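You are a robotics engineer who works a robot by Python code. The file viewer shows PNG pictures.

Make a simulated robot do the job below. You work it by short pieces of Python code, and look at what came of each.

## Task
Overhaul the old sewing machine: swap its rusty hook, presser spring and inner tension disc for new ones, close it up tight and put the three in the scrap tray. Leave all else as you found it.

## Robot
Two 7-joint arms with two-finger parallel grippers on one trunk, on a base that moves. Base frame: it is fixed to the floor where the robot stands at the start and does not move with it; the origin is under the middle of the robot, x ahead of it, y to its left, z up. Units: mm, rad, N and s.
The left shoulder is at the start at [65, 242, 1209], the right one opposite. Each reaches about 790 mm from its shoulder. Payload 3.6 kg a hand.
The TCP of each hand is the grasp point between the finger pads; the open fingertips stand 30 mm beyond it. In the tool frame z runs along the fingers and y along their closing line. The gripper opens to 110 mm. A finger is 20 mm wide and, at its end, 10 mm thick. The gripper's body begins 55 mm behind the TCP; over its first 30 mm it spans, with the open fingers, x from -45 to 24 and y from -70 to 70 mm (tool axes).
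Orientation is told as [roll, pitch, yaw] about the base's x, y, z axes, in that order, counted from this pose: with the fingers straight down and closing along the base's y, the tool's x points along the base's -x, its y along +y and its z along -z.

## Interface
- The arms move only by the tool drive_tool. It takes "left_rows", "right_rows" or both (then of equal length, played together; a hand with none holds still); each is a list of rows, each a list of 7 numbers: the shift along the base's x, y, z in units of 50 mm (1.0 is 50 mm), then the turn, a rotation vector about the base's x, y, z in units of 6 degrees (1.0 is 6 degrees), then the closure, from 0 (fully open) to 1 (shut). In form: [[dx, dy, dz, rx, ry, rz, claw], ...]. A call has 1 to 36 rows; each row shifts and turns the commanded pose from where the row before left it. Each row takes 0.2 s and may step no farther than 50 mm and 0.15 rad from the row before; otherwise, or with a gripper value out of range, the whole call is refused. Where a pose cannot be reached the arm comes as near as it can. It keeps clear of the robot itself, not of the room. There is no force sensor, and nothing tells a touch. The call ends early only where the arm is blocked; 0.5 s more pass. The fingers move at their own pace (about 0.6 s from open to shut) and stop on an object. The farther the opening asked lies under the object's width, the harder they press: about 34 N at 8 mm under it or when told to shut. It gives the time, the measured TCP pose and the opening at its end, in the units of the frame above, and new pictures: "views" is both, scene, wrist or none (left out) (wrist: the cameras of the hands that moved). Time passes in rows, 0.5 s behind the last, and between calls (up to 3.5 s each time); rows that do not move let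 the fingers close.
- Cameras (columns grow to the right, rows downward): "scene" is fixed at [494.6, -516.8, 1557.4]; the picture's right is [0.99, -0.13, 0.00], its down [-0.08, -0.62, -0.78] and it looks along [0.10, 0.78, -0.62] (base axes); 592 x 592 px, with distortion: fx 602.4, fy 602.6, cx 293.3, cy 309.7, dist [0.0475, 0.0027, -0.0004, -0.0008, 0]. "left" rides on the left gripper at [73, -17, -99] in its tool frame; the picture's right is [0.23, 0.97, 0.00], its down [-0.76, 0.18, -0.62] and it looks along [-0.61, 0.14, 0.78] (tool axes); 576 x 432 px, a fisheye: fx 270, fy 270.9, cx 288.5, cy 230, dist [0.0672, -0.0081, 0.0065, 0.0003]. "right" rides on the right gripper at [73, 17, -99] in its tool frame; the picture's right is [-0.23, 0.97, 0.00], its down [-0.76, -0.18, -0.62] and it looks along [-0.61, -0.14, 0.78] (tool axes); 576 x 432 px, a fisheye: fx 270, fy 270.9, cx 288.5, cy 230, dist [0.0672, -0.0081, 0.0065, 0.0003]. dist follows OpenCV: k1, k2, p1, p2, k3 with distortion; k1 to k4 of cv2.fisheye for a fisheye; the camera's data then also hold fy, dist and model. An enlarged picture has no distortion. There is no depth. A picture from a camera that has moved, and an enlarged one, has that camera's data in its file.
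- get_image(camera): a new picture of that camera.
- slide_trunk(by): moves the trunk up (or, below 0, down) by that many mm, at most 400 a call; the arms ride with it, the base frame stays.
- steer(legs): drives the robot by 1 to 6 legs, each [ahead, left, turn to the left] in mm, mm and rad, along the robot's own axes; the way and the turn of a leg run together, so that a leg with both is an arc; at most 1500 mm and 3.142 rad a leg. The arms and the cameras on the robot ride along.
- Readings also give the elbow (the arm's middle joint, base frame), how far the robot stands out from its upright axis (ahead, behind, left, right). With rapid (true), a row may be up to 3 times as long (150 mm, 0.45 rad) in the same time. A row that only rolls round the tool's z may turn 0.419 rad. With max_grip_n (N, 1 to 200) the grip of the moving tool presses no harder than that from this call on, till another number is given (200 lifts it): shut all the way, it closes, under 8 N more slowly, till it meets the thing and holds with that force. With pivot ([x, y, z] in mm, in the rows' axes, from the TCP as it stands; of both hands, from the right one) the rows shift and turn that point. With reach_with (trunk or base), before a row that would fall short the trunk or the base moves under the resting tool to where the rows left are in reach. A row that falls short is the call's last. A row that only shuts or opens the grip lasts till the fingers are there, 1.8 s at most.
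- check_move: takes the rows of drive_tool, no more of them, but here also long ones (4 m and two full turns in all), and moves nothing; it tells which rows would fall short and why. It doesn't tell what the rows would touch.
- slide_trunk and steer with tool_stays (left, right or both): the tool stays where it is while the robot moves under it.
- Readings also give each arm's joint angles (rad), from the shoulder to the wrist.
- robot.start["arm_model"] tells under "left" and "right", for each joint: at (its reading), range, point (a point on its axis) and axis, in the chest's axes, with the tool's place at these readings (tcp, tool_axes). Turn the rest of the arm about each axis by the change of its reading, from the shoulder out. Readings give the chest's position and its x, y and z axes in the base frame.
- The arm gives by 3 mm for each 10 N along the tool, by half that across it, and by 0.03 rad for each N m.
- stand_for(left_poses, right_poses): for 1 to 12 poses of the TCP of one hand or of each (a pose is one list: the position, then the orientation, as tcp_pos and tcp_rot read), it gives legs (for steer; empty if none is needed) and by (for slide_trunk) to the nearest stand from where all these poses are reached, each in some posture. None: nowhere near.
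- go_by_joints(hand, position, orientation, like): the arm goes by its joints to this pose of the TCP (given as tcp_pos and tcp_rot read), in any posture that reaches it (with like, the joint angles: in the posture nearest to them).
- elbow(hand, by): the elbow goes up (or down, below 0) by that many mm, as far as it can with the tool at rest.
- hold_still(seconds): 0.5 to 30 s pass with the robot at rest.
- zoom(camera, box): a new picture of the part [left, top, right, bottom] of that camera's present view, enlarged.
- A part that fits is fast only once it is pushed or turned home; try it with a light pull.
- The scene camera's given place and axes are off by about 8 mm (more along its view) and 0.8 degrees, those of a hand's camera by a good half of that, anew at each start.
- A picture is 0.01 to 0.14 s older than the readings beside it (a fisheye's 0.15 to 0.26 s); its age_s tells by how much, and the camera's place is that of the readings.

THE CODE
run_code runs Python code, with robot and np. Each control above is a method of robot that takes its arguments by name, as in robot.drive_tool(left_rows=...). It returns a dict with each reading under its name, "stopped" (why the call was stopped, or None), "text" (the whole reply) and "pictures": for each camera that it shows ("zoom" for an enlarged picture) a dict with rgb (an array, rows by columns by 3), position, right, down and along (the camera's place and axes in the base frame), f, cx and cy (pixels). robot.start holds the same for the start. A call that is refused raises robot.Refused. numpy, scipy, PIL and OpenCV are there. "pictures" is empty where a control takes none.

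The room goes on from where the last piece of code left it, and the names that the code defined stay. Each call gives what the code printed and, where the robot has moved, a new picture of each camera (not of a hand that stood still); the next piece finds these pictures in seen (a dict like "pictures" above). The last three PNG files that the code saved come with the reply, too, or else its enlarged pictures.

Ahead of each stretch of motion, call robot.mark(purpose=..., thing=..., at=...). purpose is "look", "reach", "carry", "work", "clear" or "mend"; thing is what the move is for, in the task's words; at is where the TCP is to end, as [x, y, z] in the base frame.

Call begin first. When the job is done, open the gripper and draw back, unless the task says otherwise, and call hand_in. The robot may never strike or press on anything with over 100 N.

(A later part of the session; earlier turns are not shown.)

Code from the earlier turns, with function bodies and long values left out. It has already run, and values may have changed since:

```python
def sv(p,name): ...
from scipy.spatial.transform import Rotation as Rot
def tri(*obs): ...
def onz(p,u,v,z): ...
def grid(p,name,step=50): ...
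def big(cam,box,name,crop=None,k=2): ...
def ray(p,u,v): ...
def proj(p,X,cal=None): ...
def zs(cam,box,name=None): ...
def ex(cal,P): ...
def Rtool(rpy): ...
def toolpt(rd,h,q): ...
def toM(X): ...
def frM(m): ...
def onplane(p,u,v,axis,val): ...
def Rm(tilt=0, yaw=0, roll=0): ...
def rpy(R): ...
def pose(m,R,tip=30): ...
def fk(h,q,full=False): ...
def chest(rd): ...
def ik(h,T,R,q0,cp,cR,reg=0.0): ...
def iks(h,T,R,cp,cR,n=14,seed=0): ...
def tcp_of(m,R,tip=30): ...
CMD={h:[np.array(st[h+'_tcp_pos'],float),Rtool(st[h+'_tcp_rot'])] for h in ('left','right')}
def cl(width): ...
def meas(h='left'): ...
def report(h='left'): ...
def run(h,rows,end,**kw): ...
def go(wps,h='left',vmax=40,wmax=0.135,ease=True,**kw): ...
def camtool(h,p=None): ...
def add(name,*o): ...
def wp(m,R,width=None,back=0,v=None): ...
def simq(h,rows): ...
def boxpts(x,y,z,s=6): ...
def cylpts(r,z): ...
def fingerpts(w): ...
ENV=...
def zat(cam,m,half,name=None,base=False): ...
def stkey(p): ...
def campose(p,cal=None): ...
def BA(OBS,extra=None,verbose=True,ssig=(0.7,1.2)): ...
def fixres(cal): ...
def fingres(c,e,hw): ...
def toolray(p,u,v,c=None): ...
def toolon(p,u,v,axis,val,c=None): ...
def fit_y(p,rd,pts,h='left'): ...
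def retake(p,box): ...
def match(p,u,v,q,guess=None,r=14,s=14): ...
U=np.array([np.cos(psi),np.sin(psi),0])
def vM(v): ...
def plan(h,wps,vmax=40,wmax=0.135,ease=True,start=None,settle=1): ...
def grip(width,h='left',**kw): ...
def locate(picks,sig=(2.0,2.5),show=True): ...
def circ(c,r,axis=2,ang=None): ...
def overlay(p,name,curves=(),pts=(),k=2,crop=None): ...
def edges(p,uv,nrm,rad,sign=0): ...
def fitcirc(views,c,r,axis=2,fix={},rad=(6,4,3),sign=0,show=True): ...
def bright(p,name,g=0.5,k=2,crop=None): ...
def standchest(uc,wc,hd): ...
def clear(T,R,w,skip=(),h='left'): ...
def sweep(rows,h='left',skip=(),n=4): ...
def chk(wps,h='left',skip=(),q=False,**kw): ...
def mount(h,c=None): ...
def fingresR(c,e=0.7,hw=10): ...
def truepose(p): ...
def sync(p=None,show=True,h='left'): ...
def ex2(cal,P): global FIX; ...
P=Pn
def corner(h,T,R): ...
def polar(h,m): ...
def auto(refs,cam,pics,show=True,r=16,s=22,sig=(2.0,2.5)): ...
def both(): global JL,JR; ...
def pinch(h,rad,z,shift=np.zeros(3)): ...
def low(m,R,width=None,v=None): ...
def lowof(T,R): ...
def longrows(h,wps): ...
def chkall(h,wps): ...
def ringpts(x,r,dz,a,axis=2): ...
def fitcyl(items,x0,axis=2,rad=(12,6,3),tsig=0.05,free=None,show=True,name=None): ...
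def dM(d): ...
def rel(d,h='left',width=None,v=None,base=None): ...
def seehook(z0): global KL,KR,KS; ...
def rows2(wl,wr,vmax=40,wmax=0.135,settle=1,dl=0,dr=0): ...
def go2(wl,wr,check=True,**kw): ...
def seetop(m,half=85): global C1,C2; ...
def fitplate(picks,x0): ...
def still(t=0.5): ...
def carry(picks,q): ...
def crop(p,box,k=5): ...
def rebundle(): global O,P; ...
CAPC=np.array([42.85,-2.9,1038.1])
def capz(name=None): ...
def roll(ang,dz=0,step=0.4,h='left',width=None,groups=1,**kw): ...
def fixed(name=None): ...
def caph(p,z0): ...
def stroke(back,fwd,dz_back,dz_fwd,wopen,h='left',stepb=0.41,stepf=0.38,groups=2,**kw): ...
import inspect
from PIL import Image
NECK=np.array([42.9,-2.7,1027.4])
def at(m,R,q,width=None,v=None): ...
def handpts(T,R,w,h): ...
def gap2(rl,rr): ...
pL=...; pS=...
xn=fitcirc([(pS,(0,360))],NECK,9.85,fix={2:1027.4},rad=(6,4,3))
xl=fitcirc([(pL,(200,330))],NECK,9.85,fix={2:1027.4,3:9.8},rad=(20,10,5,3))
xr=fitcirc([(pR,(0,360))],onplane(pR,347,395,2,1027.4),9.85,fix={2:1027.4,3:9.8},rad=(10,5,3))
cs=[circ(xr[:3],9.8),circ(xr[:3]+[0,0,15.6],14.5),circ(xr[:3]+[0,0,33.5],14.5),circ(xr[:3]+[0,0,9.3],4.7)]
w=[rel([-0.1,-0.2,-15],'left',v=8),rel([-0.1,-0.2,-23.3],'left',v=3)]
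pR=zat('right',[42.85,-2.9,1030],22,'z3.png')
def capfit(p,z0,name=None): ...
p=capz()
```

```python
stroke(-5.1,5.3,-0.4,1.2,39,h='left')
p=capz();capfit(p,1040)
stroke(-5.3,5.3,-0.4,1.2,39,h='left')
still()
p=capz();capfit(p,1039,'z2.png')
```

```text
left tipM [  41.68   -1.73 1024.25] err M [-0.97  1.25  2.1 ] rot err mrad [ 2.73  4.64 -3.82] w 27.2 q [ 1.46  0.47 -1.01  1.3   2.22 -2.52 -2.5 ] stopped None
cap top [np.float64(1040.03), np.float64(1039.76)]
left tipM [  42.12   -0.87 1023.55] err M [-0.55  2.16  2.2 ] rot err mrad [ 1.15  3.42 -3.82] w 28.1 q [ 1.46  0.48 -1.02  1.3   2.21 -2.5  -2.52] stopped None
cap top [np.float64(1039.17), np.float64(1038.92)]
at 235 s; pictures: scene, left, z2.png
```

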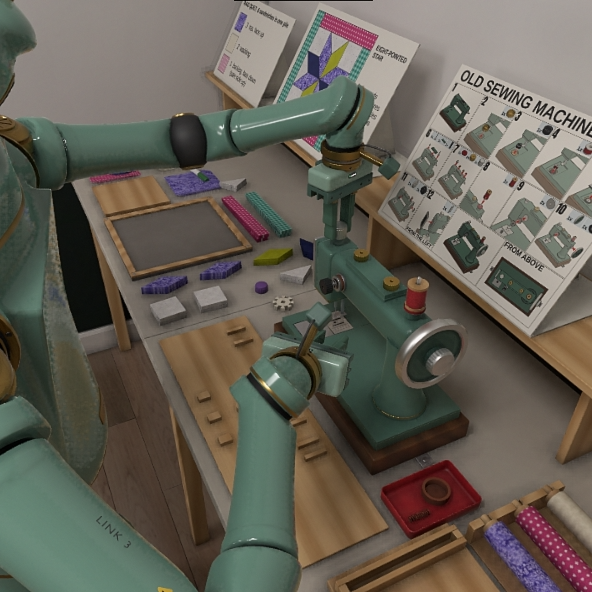

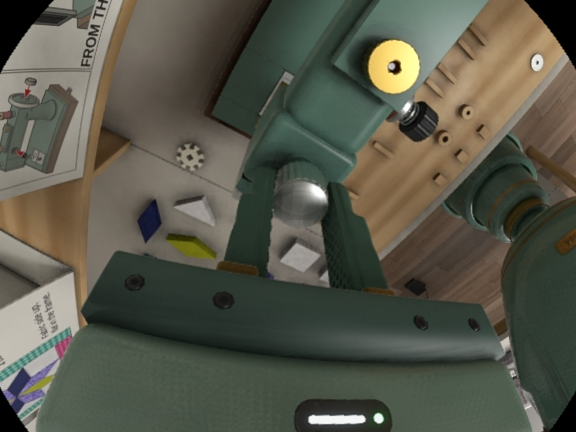

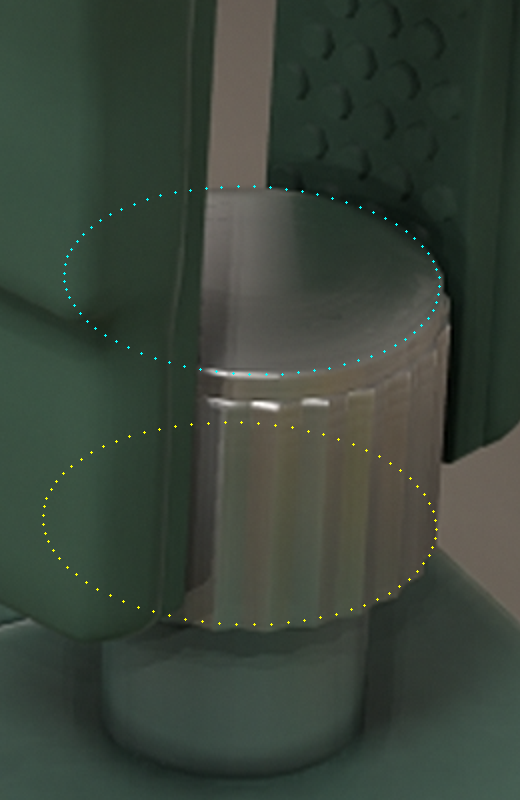

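```python
stroke(-5.3,3.9,-0.6,0.8,39,h='left')
p=capz();capfit(p,1038.5)
pa=zs('left',[255,150,345,240],'z1.png')
roll(1.0,0,step=0.2,h='left')
still()
p=capz();capfit(p,1038.4,'z2.png')
pb=zs('left',[255,150,345,240],'z3.png')
```

```text
left tipM [  40.8    -3.07 1021.95] err M [-1.8   0.05  0.8 ] rot err mrad [-2.34  4.42 -4.64] w 26.9 q [ 1.61  0.53 -1.29  1.3   2.23 -2.23 -1.27] stopped None
cap top [np.float64(1037.1), np.float64(1037.99)]
left tipM [  41.96   -1.86 1021.35] err M [-0.56  1.21  0.2 ] rot err mrad [-1.49  7.67 15.19] w 26.8 q [ 1.51  0.49 -1.1   1.29  2.22 -2.41 -2.15] stopped None
cap top [np.float64(1038.52), np.float64(1038.22)]
at 244 s; pictures: scene, left, z1.png, z2.png, z3.png
```

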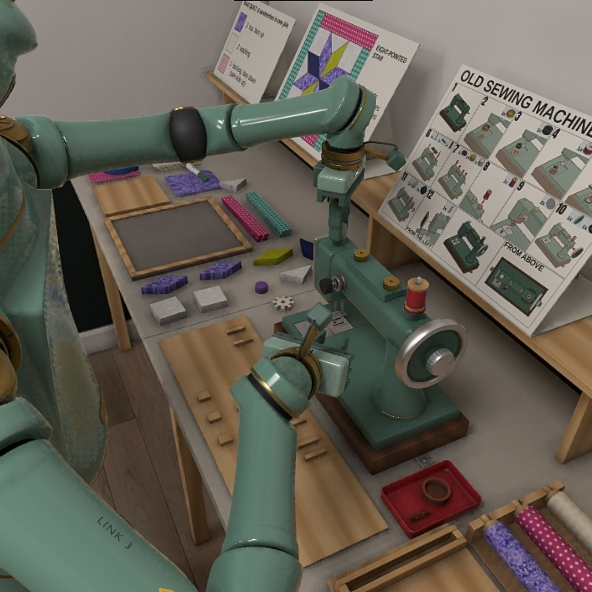

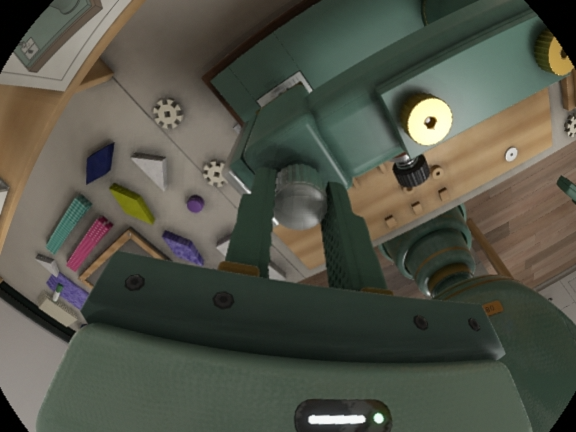

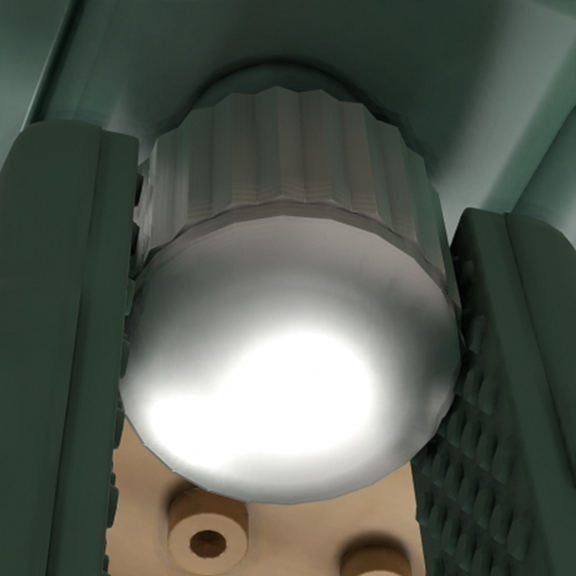

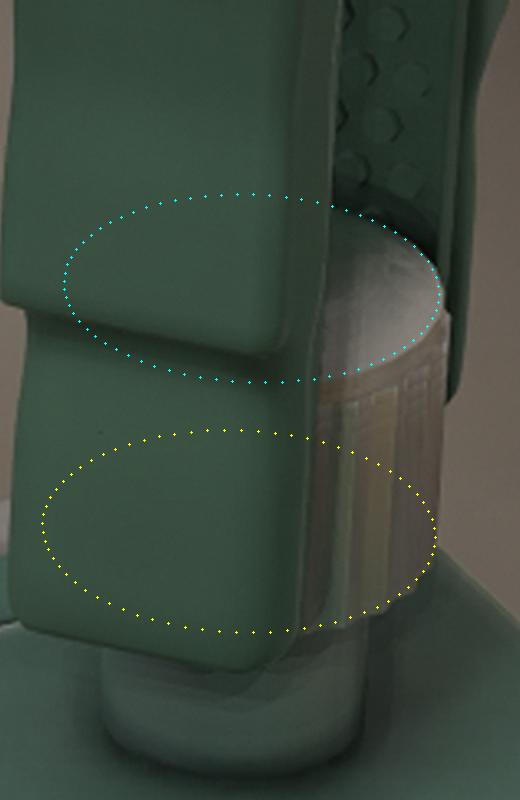

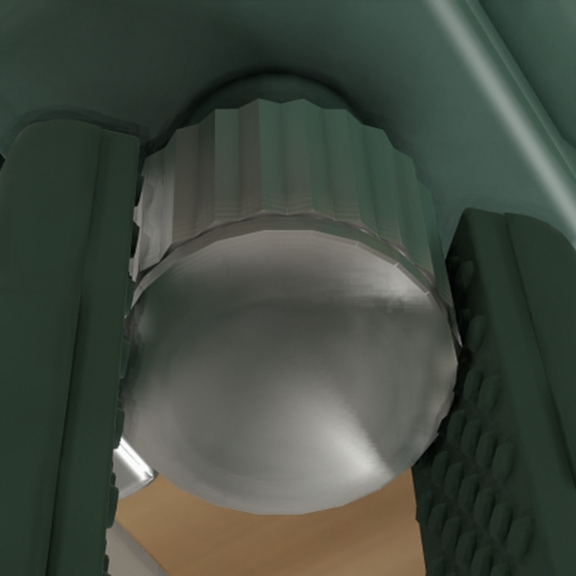

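```python
a=zat('scene',[43,-3,1028],12);ar=zat('right',[43,-3,1028],14)
roll(0.45,0,step=0.15,h='left')
still()
b=zat('scene',[43,-3,1028],12);br=zat('right',[43,-3,1028],14)
Image.fromarray(np.hstack([a['rgb'],b['rgb']])).save('z1.png')
Image.fromarray(np.hstack([ar['rgb'],br['rgb']])).save('z2.png')
p=capz();capfit(p,1038.4)
pT=zat('right',[-3,-69.84,970.5],30,'z3.png')
```

```text
left tipM [  42.17   -1.98 1021.75] err M [-0.37  1.15  0.6 ] rot err mrad [-3.2   6.3   2.18] w 27.9 q [ 1.46  0.47 -1.    1.29  2.22 -2.51 -2.56] stopped None
cap top [np.float64(1038.48), np.float64(1038.24)]
at 245 s; pictures: scene, left, z1.png, z2.png, z3.png
```

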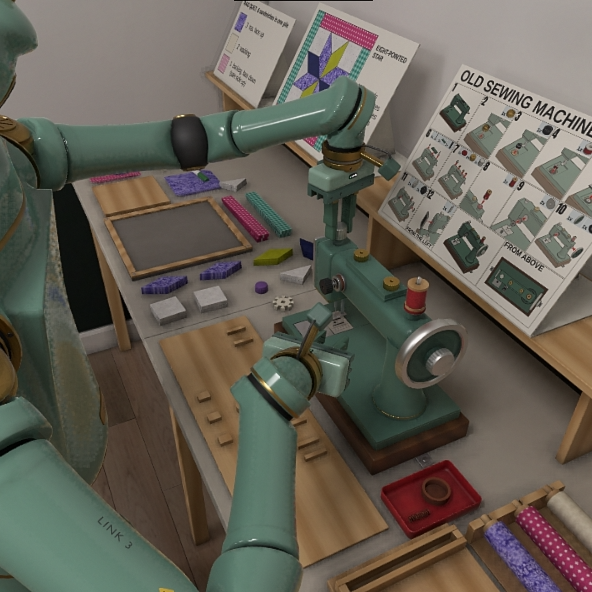

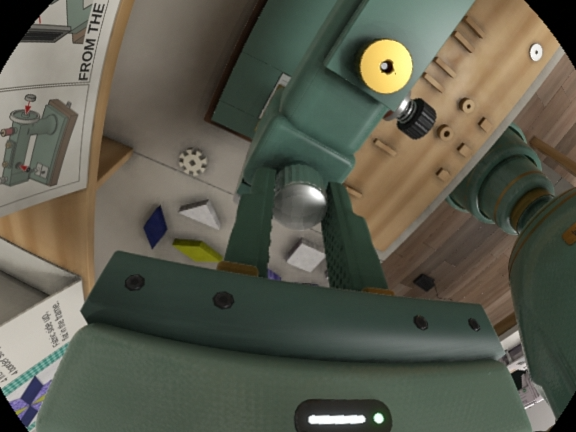

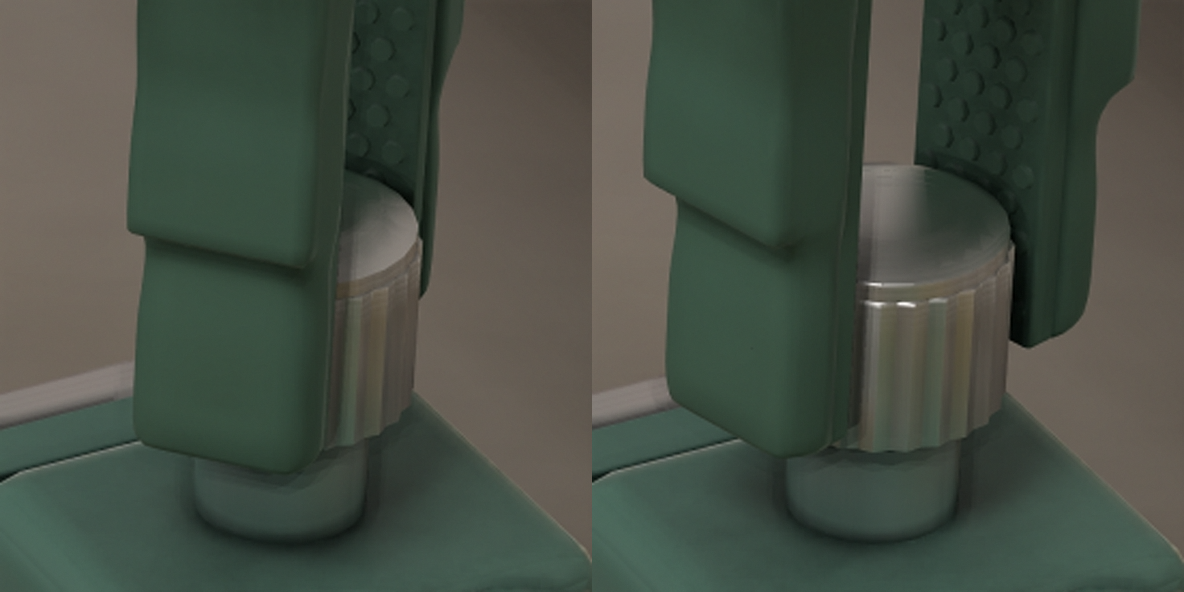

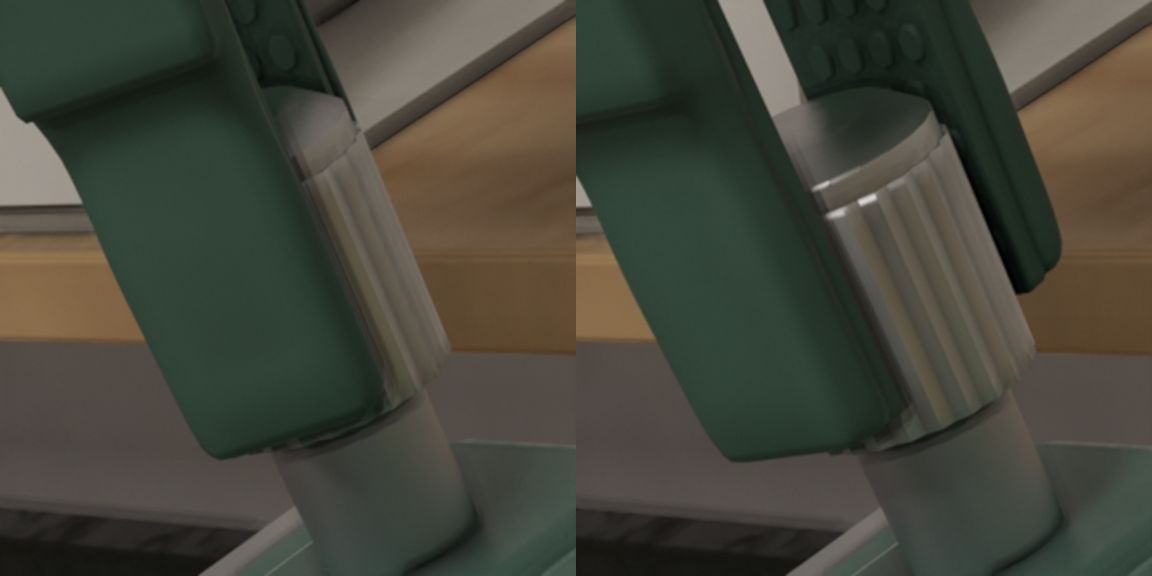

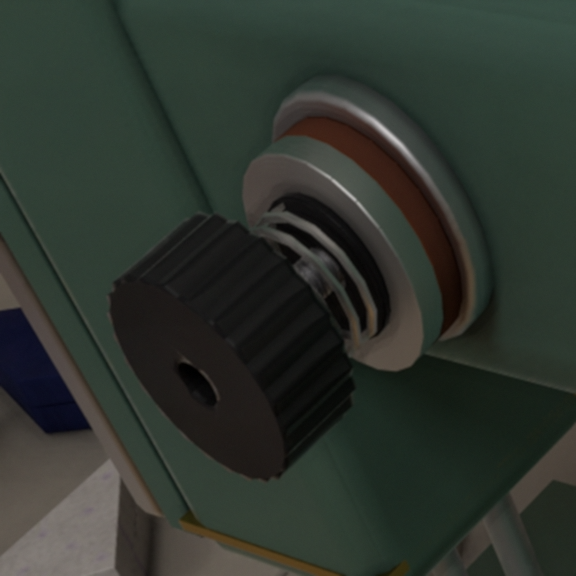

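```python
tS=zat('scene',[-3,-69.84,970.5],18,'z1.png')
tL=zat('left',[-3,-69.84,970.5],36,'z2.png')
tR=pT
lB=zat('left',[42.9,-80.2,1026.6],35,'z3.png')
print(proj(lB,P['brass1']), toM(campose(tL)[0]), toM(campose(tR)[0]))
```

```text
[260.6  320.31] [  84.83  -68.06 1149.45] [-140.49 -281.67 1098.56]
at 245 s; pictures: z1.png, z2.png, z3.png
```

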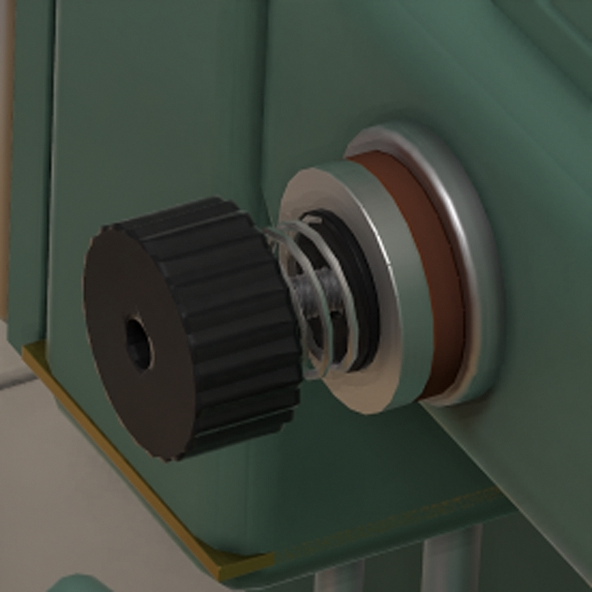

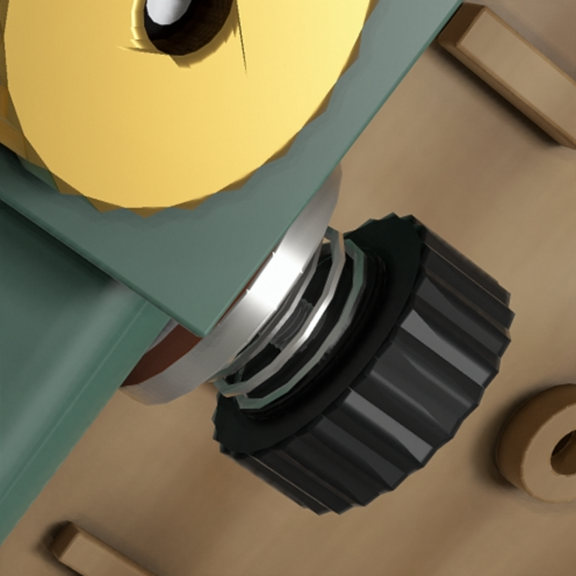

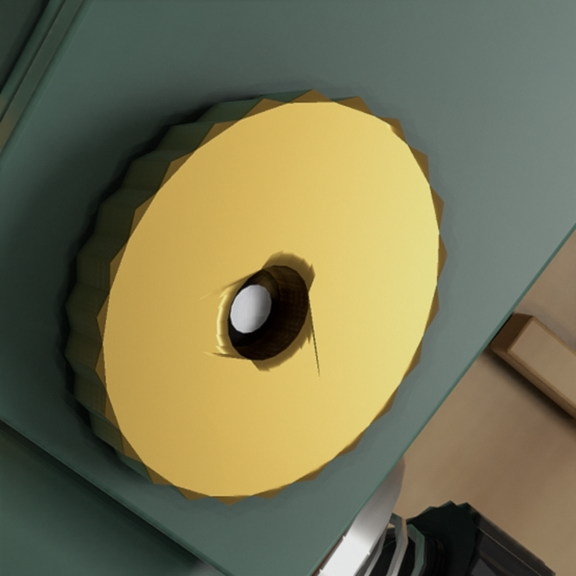

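```python
AX=np.array([0,-69.84,970.5])
def ring(u,r,ax=None): return circ((AX if ax is None else ax)+[u,0,0],r,0)
def fitax(p,u,r,arcs,fixr=False,rad=(6,4,2),ax=None,sign=0):
    ax=AX if ax is None else ax
    f={1:ax[1],2:ax[2]}
    if fixr: f[3]=r
    x=fitcirc([(p,arcs)],ax+[u,0,0],r,axis=0,fix=f,rad=rad,show=False,sign=sign);return round(x[0],2),round(2*x[3],2)
xf=fitcirc([(tS,(0,360))],[-21.95,-69.84,970.5],13.5,axis=0,fix={0:-21.95},rad=(6,4,2))
xh=fitcirc([(tS,(0,360))],[-21.95,-69.84,970.5],3,axis=0,fix={0:-21.95},rad=(6,4,2))
overlay(tS,'z1.png',[ring(-21.95,13.7),ring(-8,13.7),ring(1,9),ring(3.5,14),ring(8,14),ring(13,14),ring(17,16)],k=2)
```

```text
centre [-21.95 -69.96 970.4 ] dia 25.77 rms 0.27
centre [-21.95 -69.81 970.28] dia 5.54 rms 0.23
at 245 s; pictures: z1.png
```

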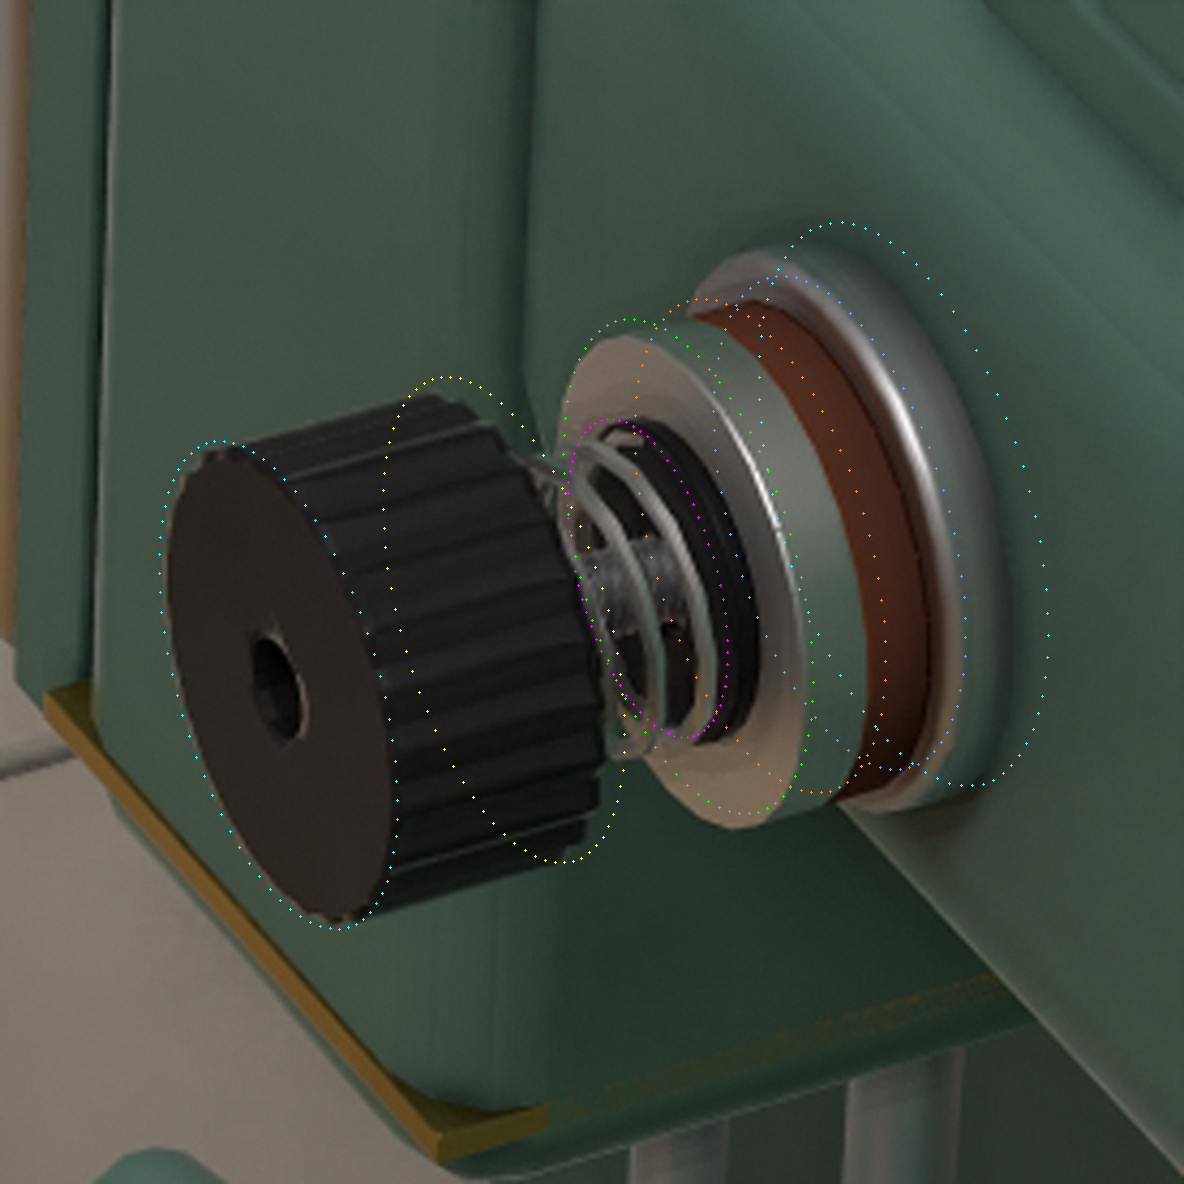

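```python
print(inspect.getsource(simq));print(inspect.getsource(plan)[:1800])
T0,R0_=CMD['left']
# present roll in the Rm(0,0,roll) sense
rz=Rot.from_matrix(Rm(0,0,0).T@R0_).as_rotvec();print(np.degrees(rz))
r0=np.degrees(rz[2])
ENV['cap']=([28,-18,1000],[58,12,1039])
for r1 in (r0-60,r0-30,r0,r0+30,r0+60):
    w=[rel([0,0,32],'left',v=20),wp([-5,-20,1068],Rm(22,0,r0+(r1-r0)*.25)),wp([-62,-55,1025],Rm(58,0,r0+(r1-r0)*.65)),wp([-58,-69.84,975],Rm(86,0,r1)),wp([-40,-69.84,970.5],Rm(90,0,r1),v=12)]
    rows,end=plan('left',w);print(round(r1),len(rows),robot.check_move(left_rows=rows)['text'],simq('left',rows)[-1],gap2(rows,[]).min())
```

```text
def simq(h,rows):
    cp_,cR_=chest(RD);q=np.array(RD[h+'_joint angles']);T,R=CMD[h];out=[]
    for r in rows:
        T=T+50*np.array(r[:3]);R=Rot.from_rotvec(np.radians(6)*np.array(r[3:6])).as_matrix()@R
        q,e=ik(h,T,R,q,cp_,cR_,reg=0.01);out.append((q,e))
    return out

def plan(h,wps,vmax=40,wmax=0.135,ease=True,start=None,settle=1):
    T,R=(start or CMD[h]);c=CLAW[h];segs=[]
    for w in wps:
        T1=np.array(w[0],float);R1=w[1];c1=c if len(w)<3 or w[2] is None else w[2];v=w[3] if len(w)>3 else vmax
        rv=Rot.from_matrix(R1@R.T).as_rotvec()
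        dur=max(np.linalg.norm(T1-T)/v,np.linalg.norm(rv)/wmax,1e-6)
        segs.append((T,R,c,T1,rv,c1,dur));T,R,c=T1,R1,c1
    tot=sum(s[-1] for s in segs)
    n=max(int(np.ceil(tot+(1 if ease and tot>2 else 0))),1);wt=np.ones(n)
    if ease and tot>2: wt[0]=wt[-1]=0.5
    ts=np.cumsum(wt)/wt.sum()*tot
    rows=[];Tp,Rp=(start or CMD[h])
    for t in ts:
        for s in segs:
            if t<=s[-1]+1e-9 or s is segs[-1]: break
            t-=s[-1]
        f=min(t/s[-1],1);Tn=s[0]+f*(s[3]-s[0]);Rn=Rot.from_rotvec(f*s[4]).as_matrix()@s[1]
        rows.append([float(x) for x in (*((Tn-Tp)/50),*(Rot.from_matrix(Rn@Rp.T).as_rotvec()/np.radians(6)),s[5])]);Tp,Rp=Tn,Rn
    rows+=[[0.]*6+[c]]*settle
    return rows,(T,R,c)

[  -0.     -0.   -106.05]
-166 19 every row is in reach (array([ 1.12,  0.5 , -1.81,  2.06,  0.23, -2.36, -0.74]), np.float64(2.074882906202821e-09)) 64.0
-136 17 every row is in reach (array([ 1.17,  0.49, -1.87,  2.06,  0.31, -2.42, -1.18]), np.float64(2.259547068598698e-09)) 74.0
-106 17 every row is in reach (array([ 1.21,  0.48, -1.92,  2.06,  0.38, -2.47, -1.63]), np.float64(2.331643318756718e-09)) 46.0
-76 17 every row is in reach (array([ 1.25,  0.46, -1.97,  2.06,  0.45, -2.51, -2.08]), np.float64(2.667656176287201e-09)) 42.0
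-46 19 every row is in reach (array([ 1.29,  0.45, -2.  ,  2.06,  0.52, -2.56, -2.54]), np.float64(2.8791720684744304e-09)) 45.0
at 245 s; pictures: scene
```

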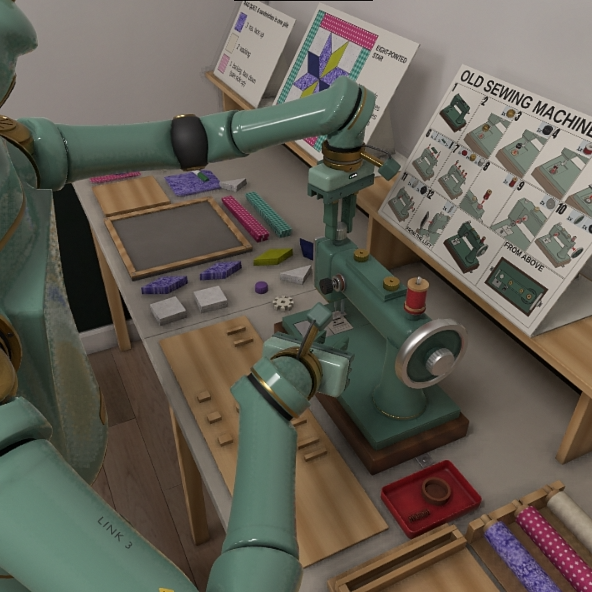

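```python
r1=-42
w=[rel([0,0,30],'left',v=20),wp([-5,-20,1068],Rm(22,0,r0+(r1-r0)*.25)),wp([-62,-55,1025],Rm(58,0,r0+(r1-r0)*.65)),wp([-58,-69.84,975],Rm(86,0,r1)),wp([-36,-69.84,970.5],Rm(90,0,r1),v=12)]
robot.mark(purpose='clear',thing='presser cap',at=[float(x) for x in CMD['left'][0]+[0,0,30]])
grip(40,'left')
ok=chk(w,'left',q=True,skip=('cap',));rows,end=plan('left',w);print(gap2(rows,[]))
```

```text
left tipM [  42.99   -2.37 1023.65] err M [0.45 0.76 2.5 ] rot err mrad [-3.2   6.31  0.18] w 39.5 q [ 1.46  0.47 -1.    1.29  2.22 -2.52 -2.56] stopped None
20 rows: every row is in reach
clearance [(14.0, ('fing', 'tension'), 19), (15.6, ('fing', 'arm'), 1), (27.7, ('fing', 'head'), 1), (45.6, ('fing', 'brass'), 1)]
    [ 1.48  0.47 -1.02  1.29  2.24 -2.52 -2.55] 0.0
    [ 1.47  0.55 -1.01  1.63  2.18 -2.52 -2.5 ] 0.0
    [ 1.36  0.59 -1.01  2.03  1.93 -2.55 -2.49] 0.0
    [ 1.22  0.56 -1.15  2.29  1.55 -2.65 -2.51] 0.0
    [ 1.2   0.55 -1.5   2.35  1.02 -2.6  -2.62] 0.0
    [ 1.26  0.48 -1.89  2.19  0.66 -2.62 -2.62] 0.0
    [ 1.32  0.44 -2.02  2.05  0.55 -2.56 -2.58] 0.0
[204. 211. 203. 195. 188. 182. 164. 143. 120.  93.  72.  61.  48.  49.  55.  70.  69.  67.  65.  65.]
at 246 s; pictures: scene, left
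```

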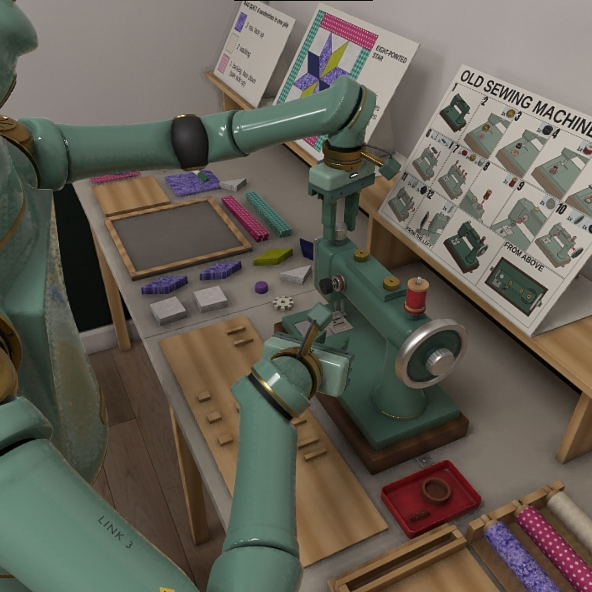

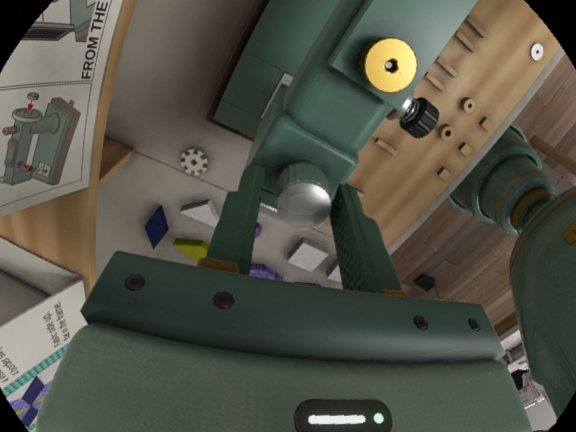

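```python
robot.mark(purpose='reach',thing='tension nut',at=[float(x) for x in w[-1][0]])
go(w,h='left')
still()
pS=zat('scene',[-20,-69.84,970.5],30,'z1.png')
pL=zat('left',[-15,-69.84,970.5],45,'z2.png')
pR=zat('right',[-20,-69.84,970.5],45,'z3.png')
p=capz();capfit(p,1038.4)
```

```text
left tipM [-36.9  -69.71 971.64] err M [-0.9   0.02  1.15] rot err mrad [-1.84 -0.07  3.83] w 39.5 q [ 1.34  0.43 -2.05  2.05  0.59 -2.59 -2.53] stopped None
cap top [np.float64(1038.47), np.float64(1038.23)]
at 251 s; pictures: scene, left, z1.png, z2.png, z3.png
```

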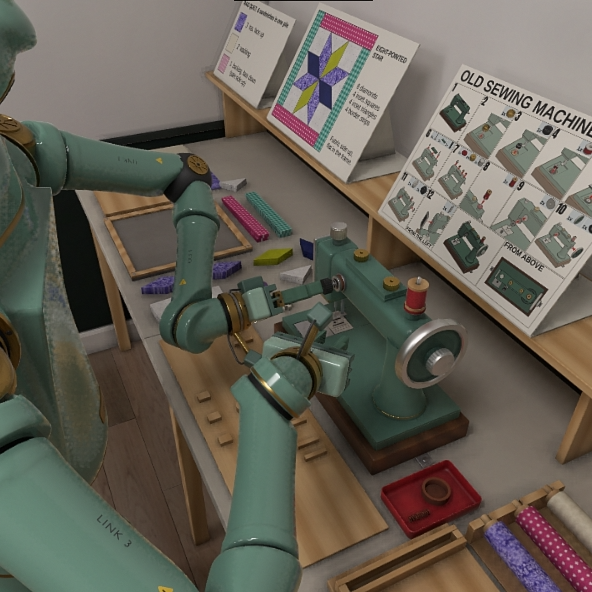

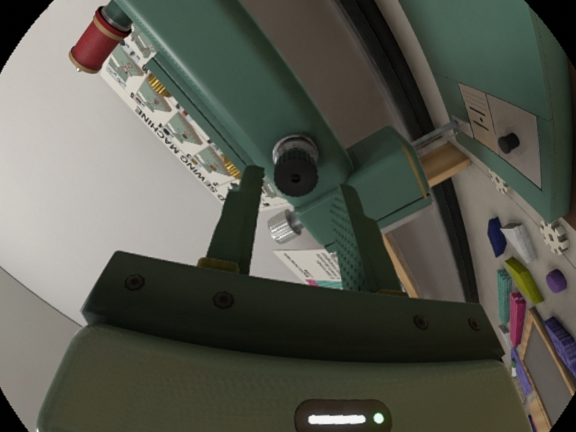

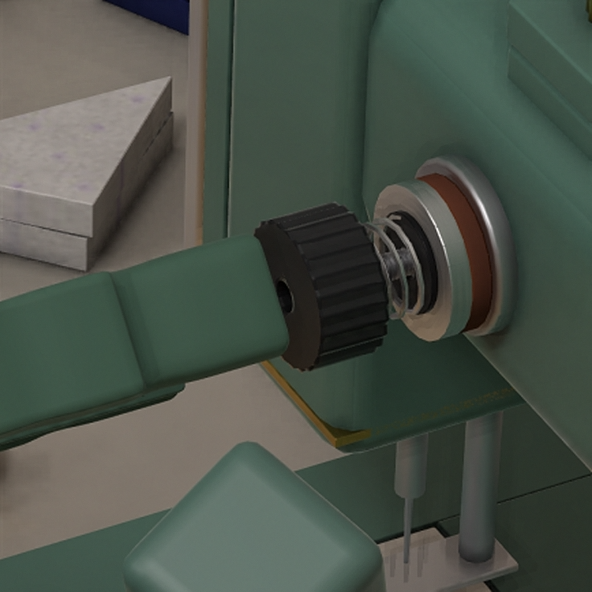

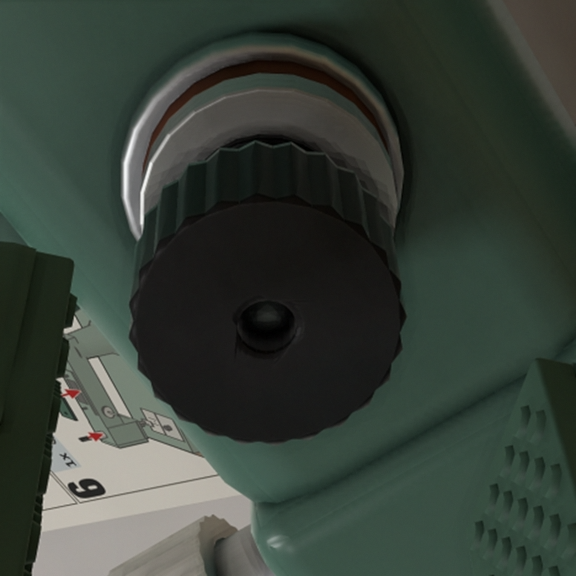

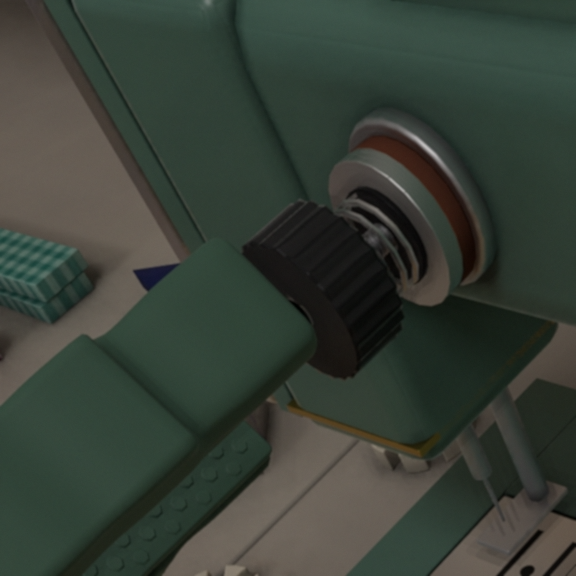

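```python
pK=zs('left',[450,75,560,195],'z1.png')
for n in ['knob','nhole','pFL','pFR','pBR','pBL','nBR','nFL','nFR']: print(n,proj(pK,P[n]))
x=fitcirc([(pL,(0,360))],onplane(pL,267,323,0,-21.95),13.0,axis=0,fix={0:-21.95},rad=(8,4,3))
overlay(pL,'z2.png',[circ(x[:3],x[3],0),circ(x[:3]+[13,0,0],13.3,0),circ(x[:3]+[25,0,-0.6],14,0),circ(x[:3]+[37,0,0],16,0)],k=2)
```

```text
knob [219.68 371.55]
nhole [140.99 301.19]
pFL [369.92 487.95]
pFR [396.99 249.38]
pBR [179.35 213.36]
pBL [195.01 403.24]
nBR [ 76.25 194.81]
nFL [191.25 401.19]
nFR [173.64 212.  ]
centre [-21.95 -71.6  971.71] dia 26.15 rms 0.76
at 251 s; pictures: z1.png, z2.png
```

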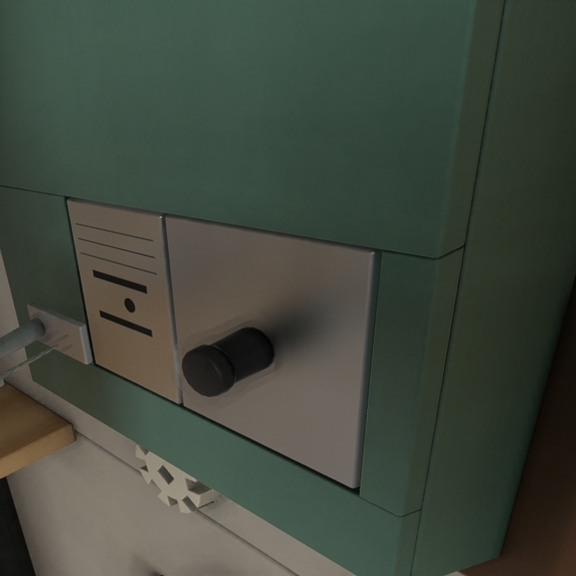

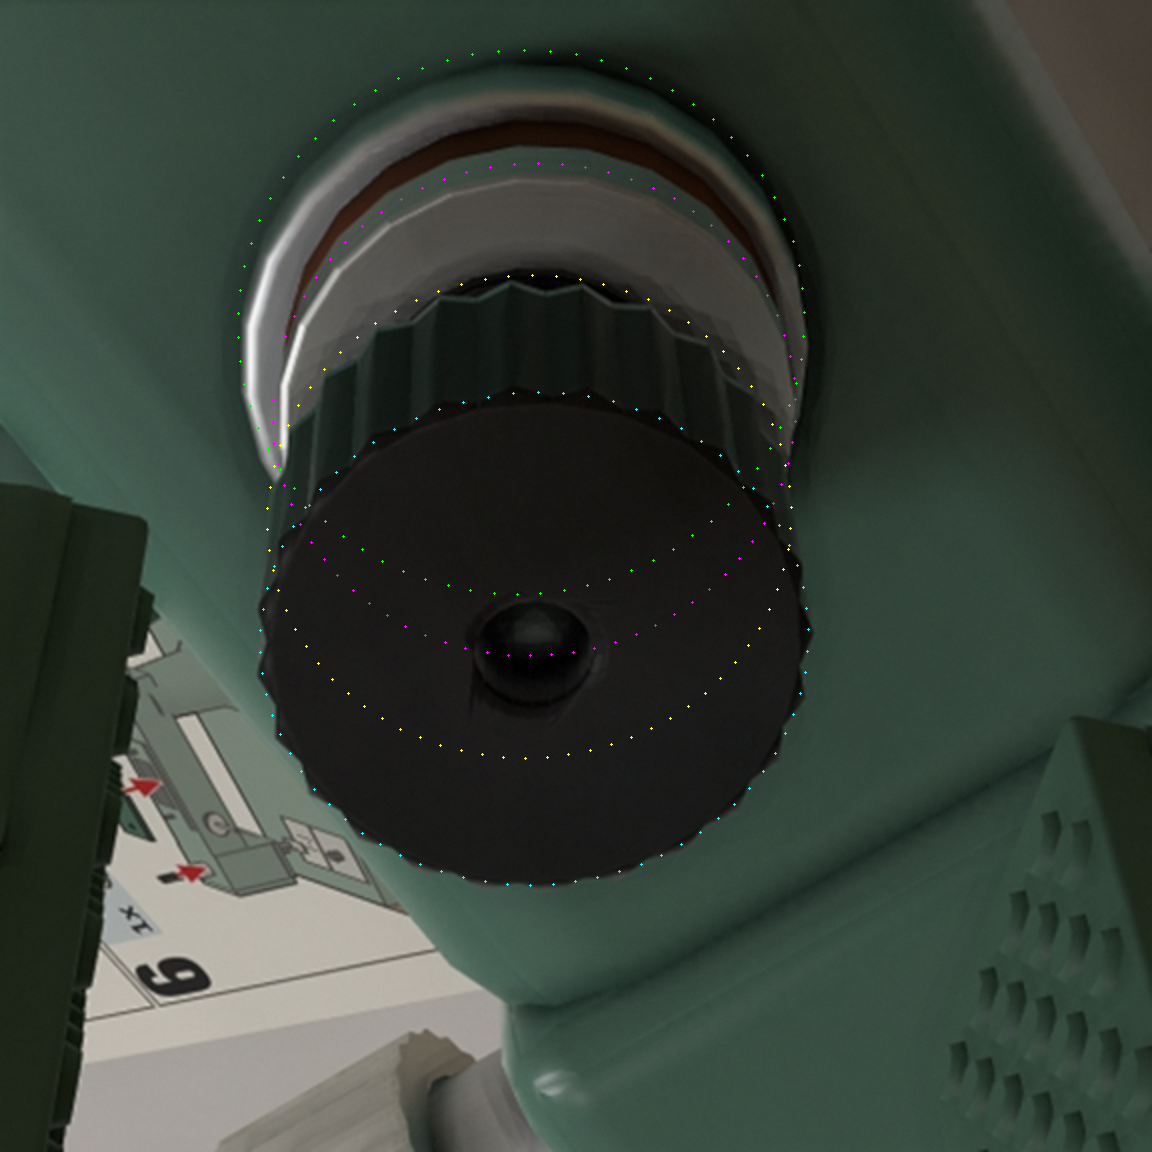

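```python
uvN=proj(pL,frM(x[:3]))
pG=zs('left',[380,120,460,220],'z1.png')
for n in ['goldR','goldL']: print(n,proj(pG,P[n]))
T,R=locate([(pL,'nutF',*uvN),(pK,'nhole',129.5,305),(pK,'knob',205,371),(pK,'pFL',358,488),(pK,'pFR',374.5,252),(pK,'pBR',167,216),(pK,'nBR',67,198)])
print('nut in tool',(P['nutF']-T)@R, 'axis in tool',U@R)
for n in ['goldR','goldL']: print(n,proj(pG,P[n]))
overlay(pS,'z2.png',[toM(T+np.array([[xx,s*19.75,zz] for xx in (-10,10) for zz in np.linspace(8,30,12)]+[[xx,s*19.75,30] for xx in np.linspace(-10,10,10)]+[[xx,s*29.75,30] for xx in np.linspace(-10,10,10)])@R.T) for s in (1,-1)],k=2,crop=(0,150,400,450))
```

```text
goldR [201.53 207.83]
goldL [298.84 467.43]
station [ 2.08  1.25 -1.6   2.73 -0.53 -2.45] res [ 0.2  0.7  0.8 -1.8  0.9  1.3 -3.7 -0.3  1.1 -0.3 -0.7  0.1 -0.5 -0.3]
left cam-based tip [-36.25 -68.9  969.79] minus cmd [-0.25  0.91 -0.7 ] rot [-2.91  0.28  1.1 ]
nut in tool [ 0.14 -1.18 44.3 ] axis in tool [ 0. -0.  1.]
goldR [182.33 207.78]
goldL [281.12 466.  ]
at 251 s; pictures: z1.png, z2.png
```

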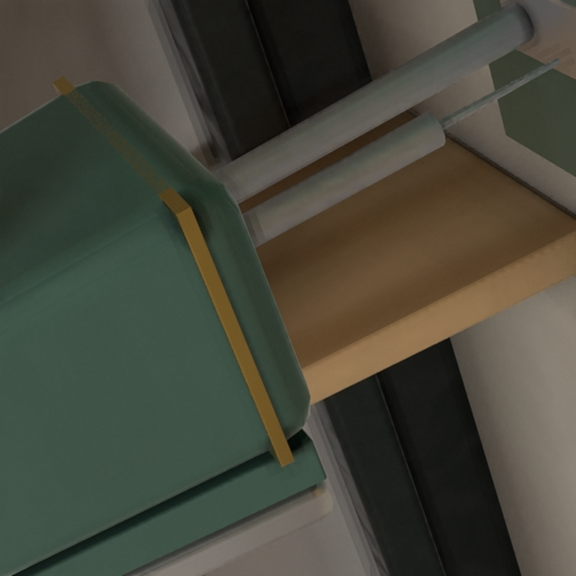

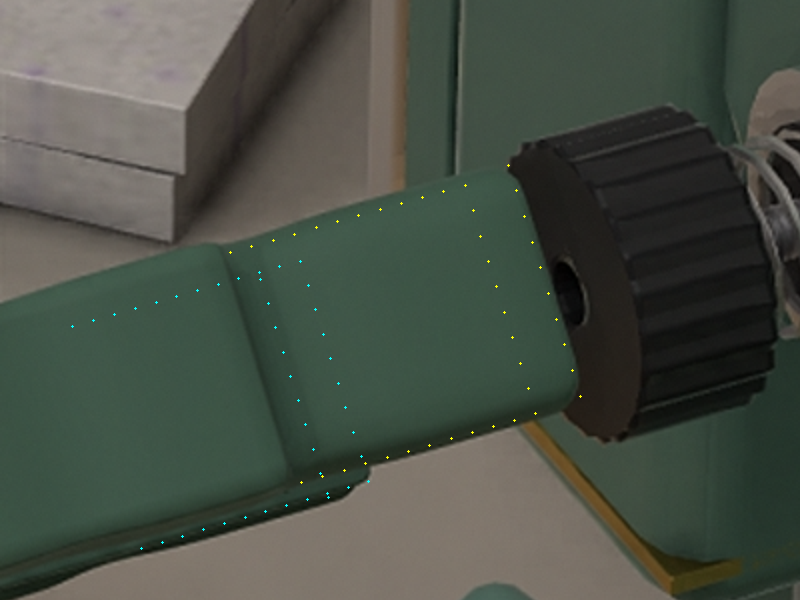

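```python
CMD['left']=[T,R];REFN=[(pL,'nutF',*uvN)]
NUT=np.array([-21.95,-69.84,970.45])
w=[wp([-28,-69.84,970.45],Rm(90,0,r1),v=8),wp([-7,-69.84,970.45],Rm(90,0,r1),v=10)]
robot.mark(purpose='reach',thing='tension nut',at=[float(x) for x in w[-1][0]])
go(w,h='left',ease=False)
rows=[[0.,0.,0.,*map(float,U*(-0.38)/np.radians(6)),1.0]]*14
print(gap2(rows,[]), robot.check_move(left_rows=rows)['text'])
grip(0,'left')
still()
n0S=zat('scene',[-10,-69.84,970.5],22,'z1.png')
n0L=zs('left',[250,130,350,230],'z2.png')
n0R=zat('right',[-10,-69.84,970.5],34,'z3.png')
```

```text
left tipM [ -6.52 -69.89 972.94] err M [ 0.48 -0.17  2.5 ] rot err mrad [-1.84 -0.07  3.83] w 39.5 q [ 1.43  0.41 -2.11  1.98  0.58 -2.45 -2.54] stopped None
[52. 47. 51. 71. 62. 55. 59. 56. 71. 77. 84. 78. 67. 56.] every row is in reach
left tipM [ -6.42 -69.93 972.74] err M [ 0.58 -0.2   2.3 ] rot err mrad [-1.84 -0.07  3.83] w 25.5 q [ 1.43  0.41 -2.11  1.98  0.58 -2.45 -2.54] stopped None
at 253 s; pictures: scene, left, z1.png, z2.png, z3.png
```

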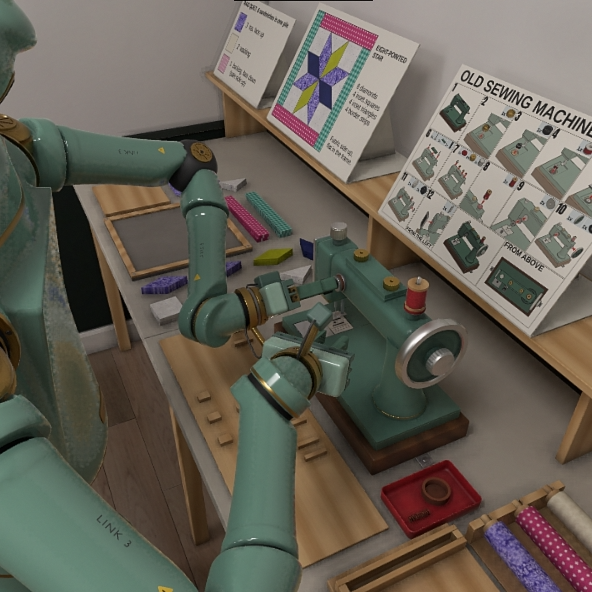

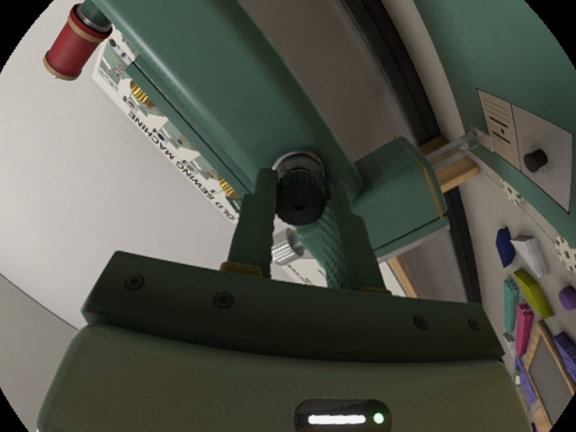

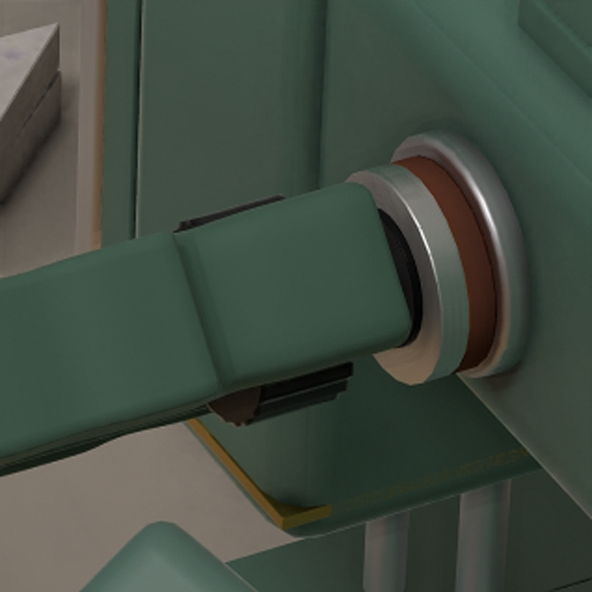

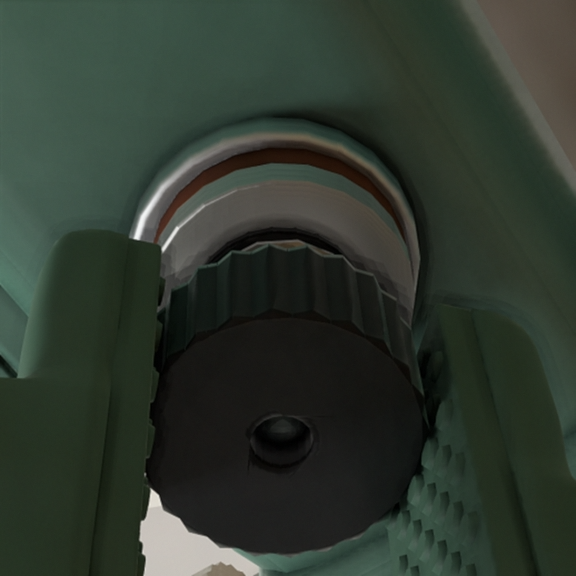

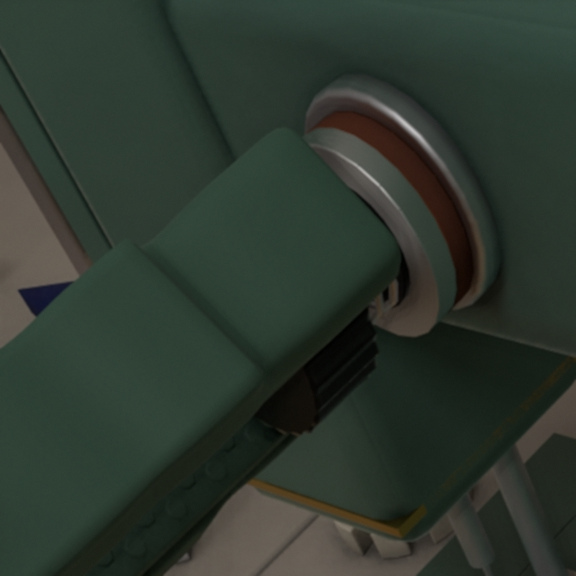

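```python
def nuttool(p,g=(287,436)):
    T_,R_=truepose(p);c=onplane(p,*g,0,toM(T_+15*R_[:,2])[0])
    x=fitcirc([(p,(0,360))],c,13.07,axis=0,fix={0:c[0]},rad=(8,4,3),show=False)
    o=campose(p)[0];X=o+(frM(x[:3])-o)*13.07/x[3]
    return (X-T_)@R_,(frM(x[:3])-T_)@R_
print(nuttool(n0L))
robot.mark(purpose='work',thing='tension nut',at=[float(x) for x in CMD['left'][0]])
roll(-5.3,-1.5,step=0.38,h='left',groups=2)
still()
def nutpics():
    global nS,nL,nR
    nS=zat('scene',[-10,-69.84,970.5],22);nL=zs('left',[250,130,350,230],'z2.png');nR=zat('right',[-10,-69.84,970.5],34,'z3.png')
    overlay(nS,'z1.png',[ring(-21.95,13.2),ring(-9,13.2)],k=2,crop=(100,100,560,460))
nutpics();print(nuttool(nL))
```

```text
(array([ 1.83, -0.37, 13.47]), array([ 0.85, -0.08, 15.  ]))
left tipM [ -7.24 -69.31 972.39] err M [1.26 0.5  1.9 ] rot err mrad [-2.76 -2.29  0.87] w 24.8 q [ 0.39  0.35 -0.9   1.98 -0.62 -1.42  1.44] stopped None
(array([ 0.8 ,  0.54, 13.99]), array([ 0.15,  0.74, 15.  ]))
at 257 s; pictures: scene, left, z2.png, z3.png, z1.png
```

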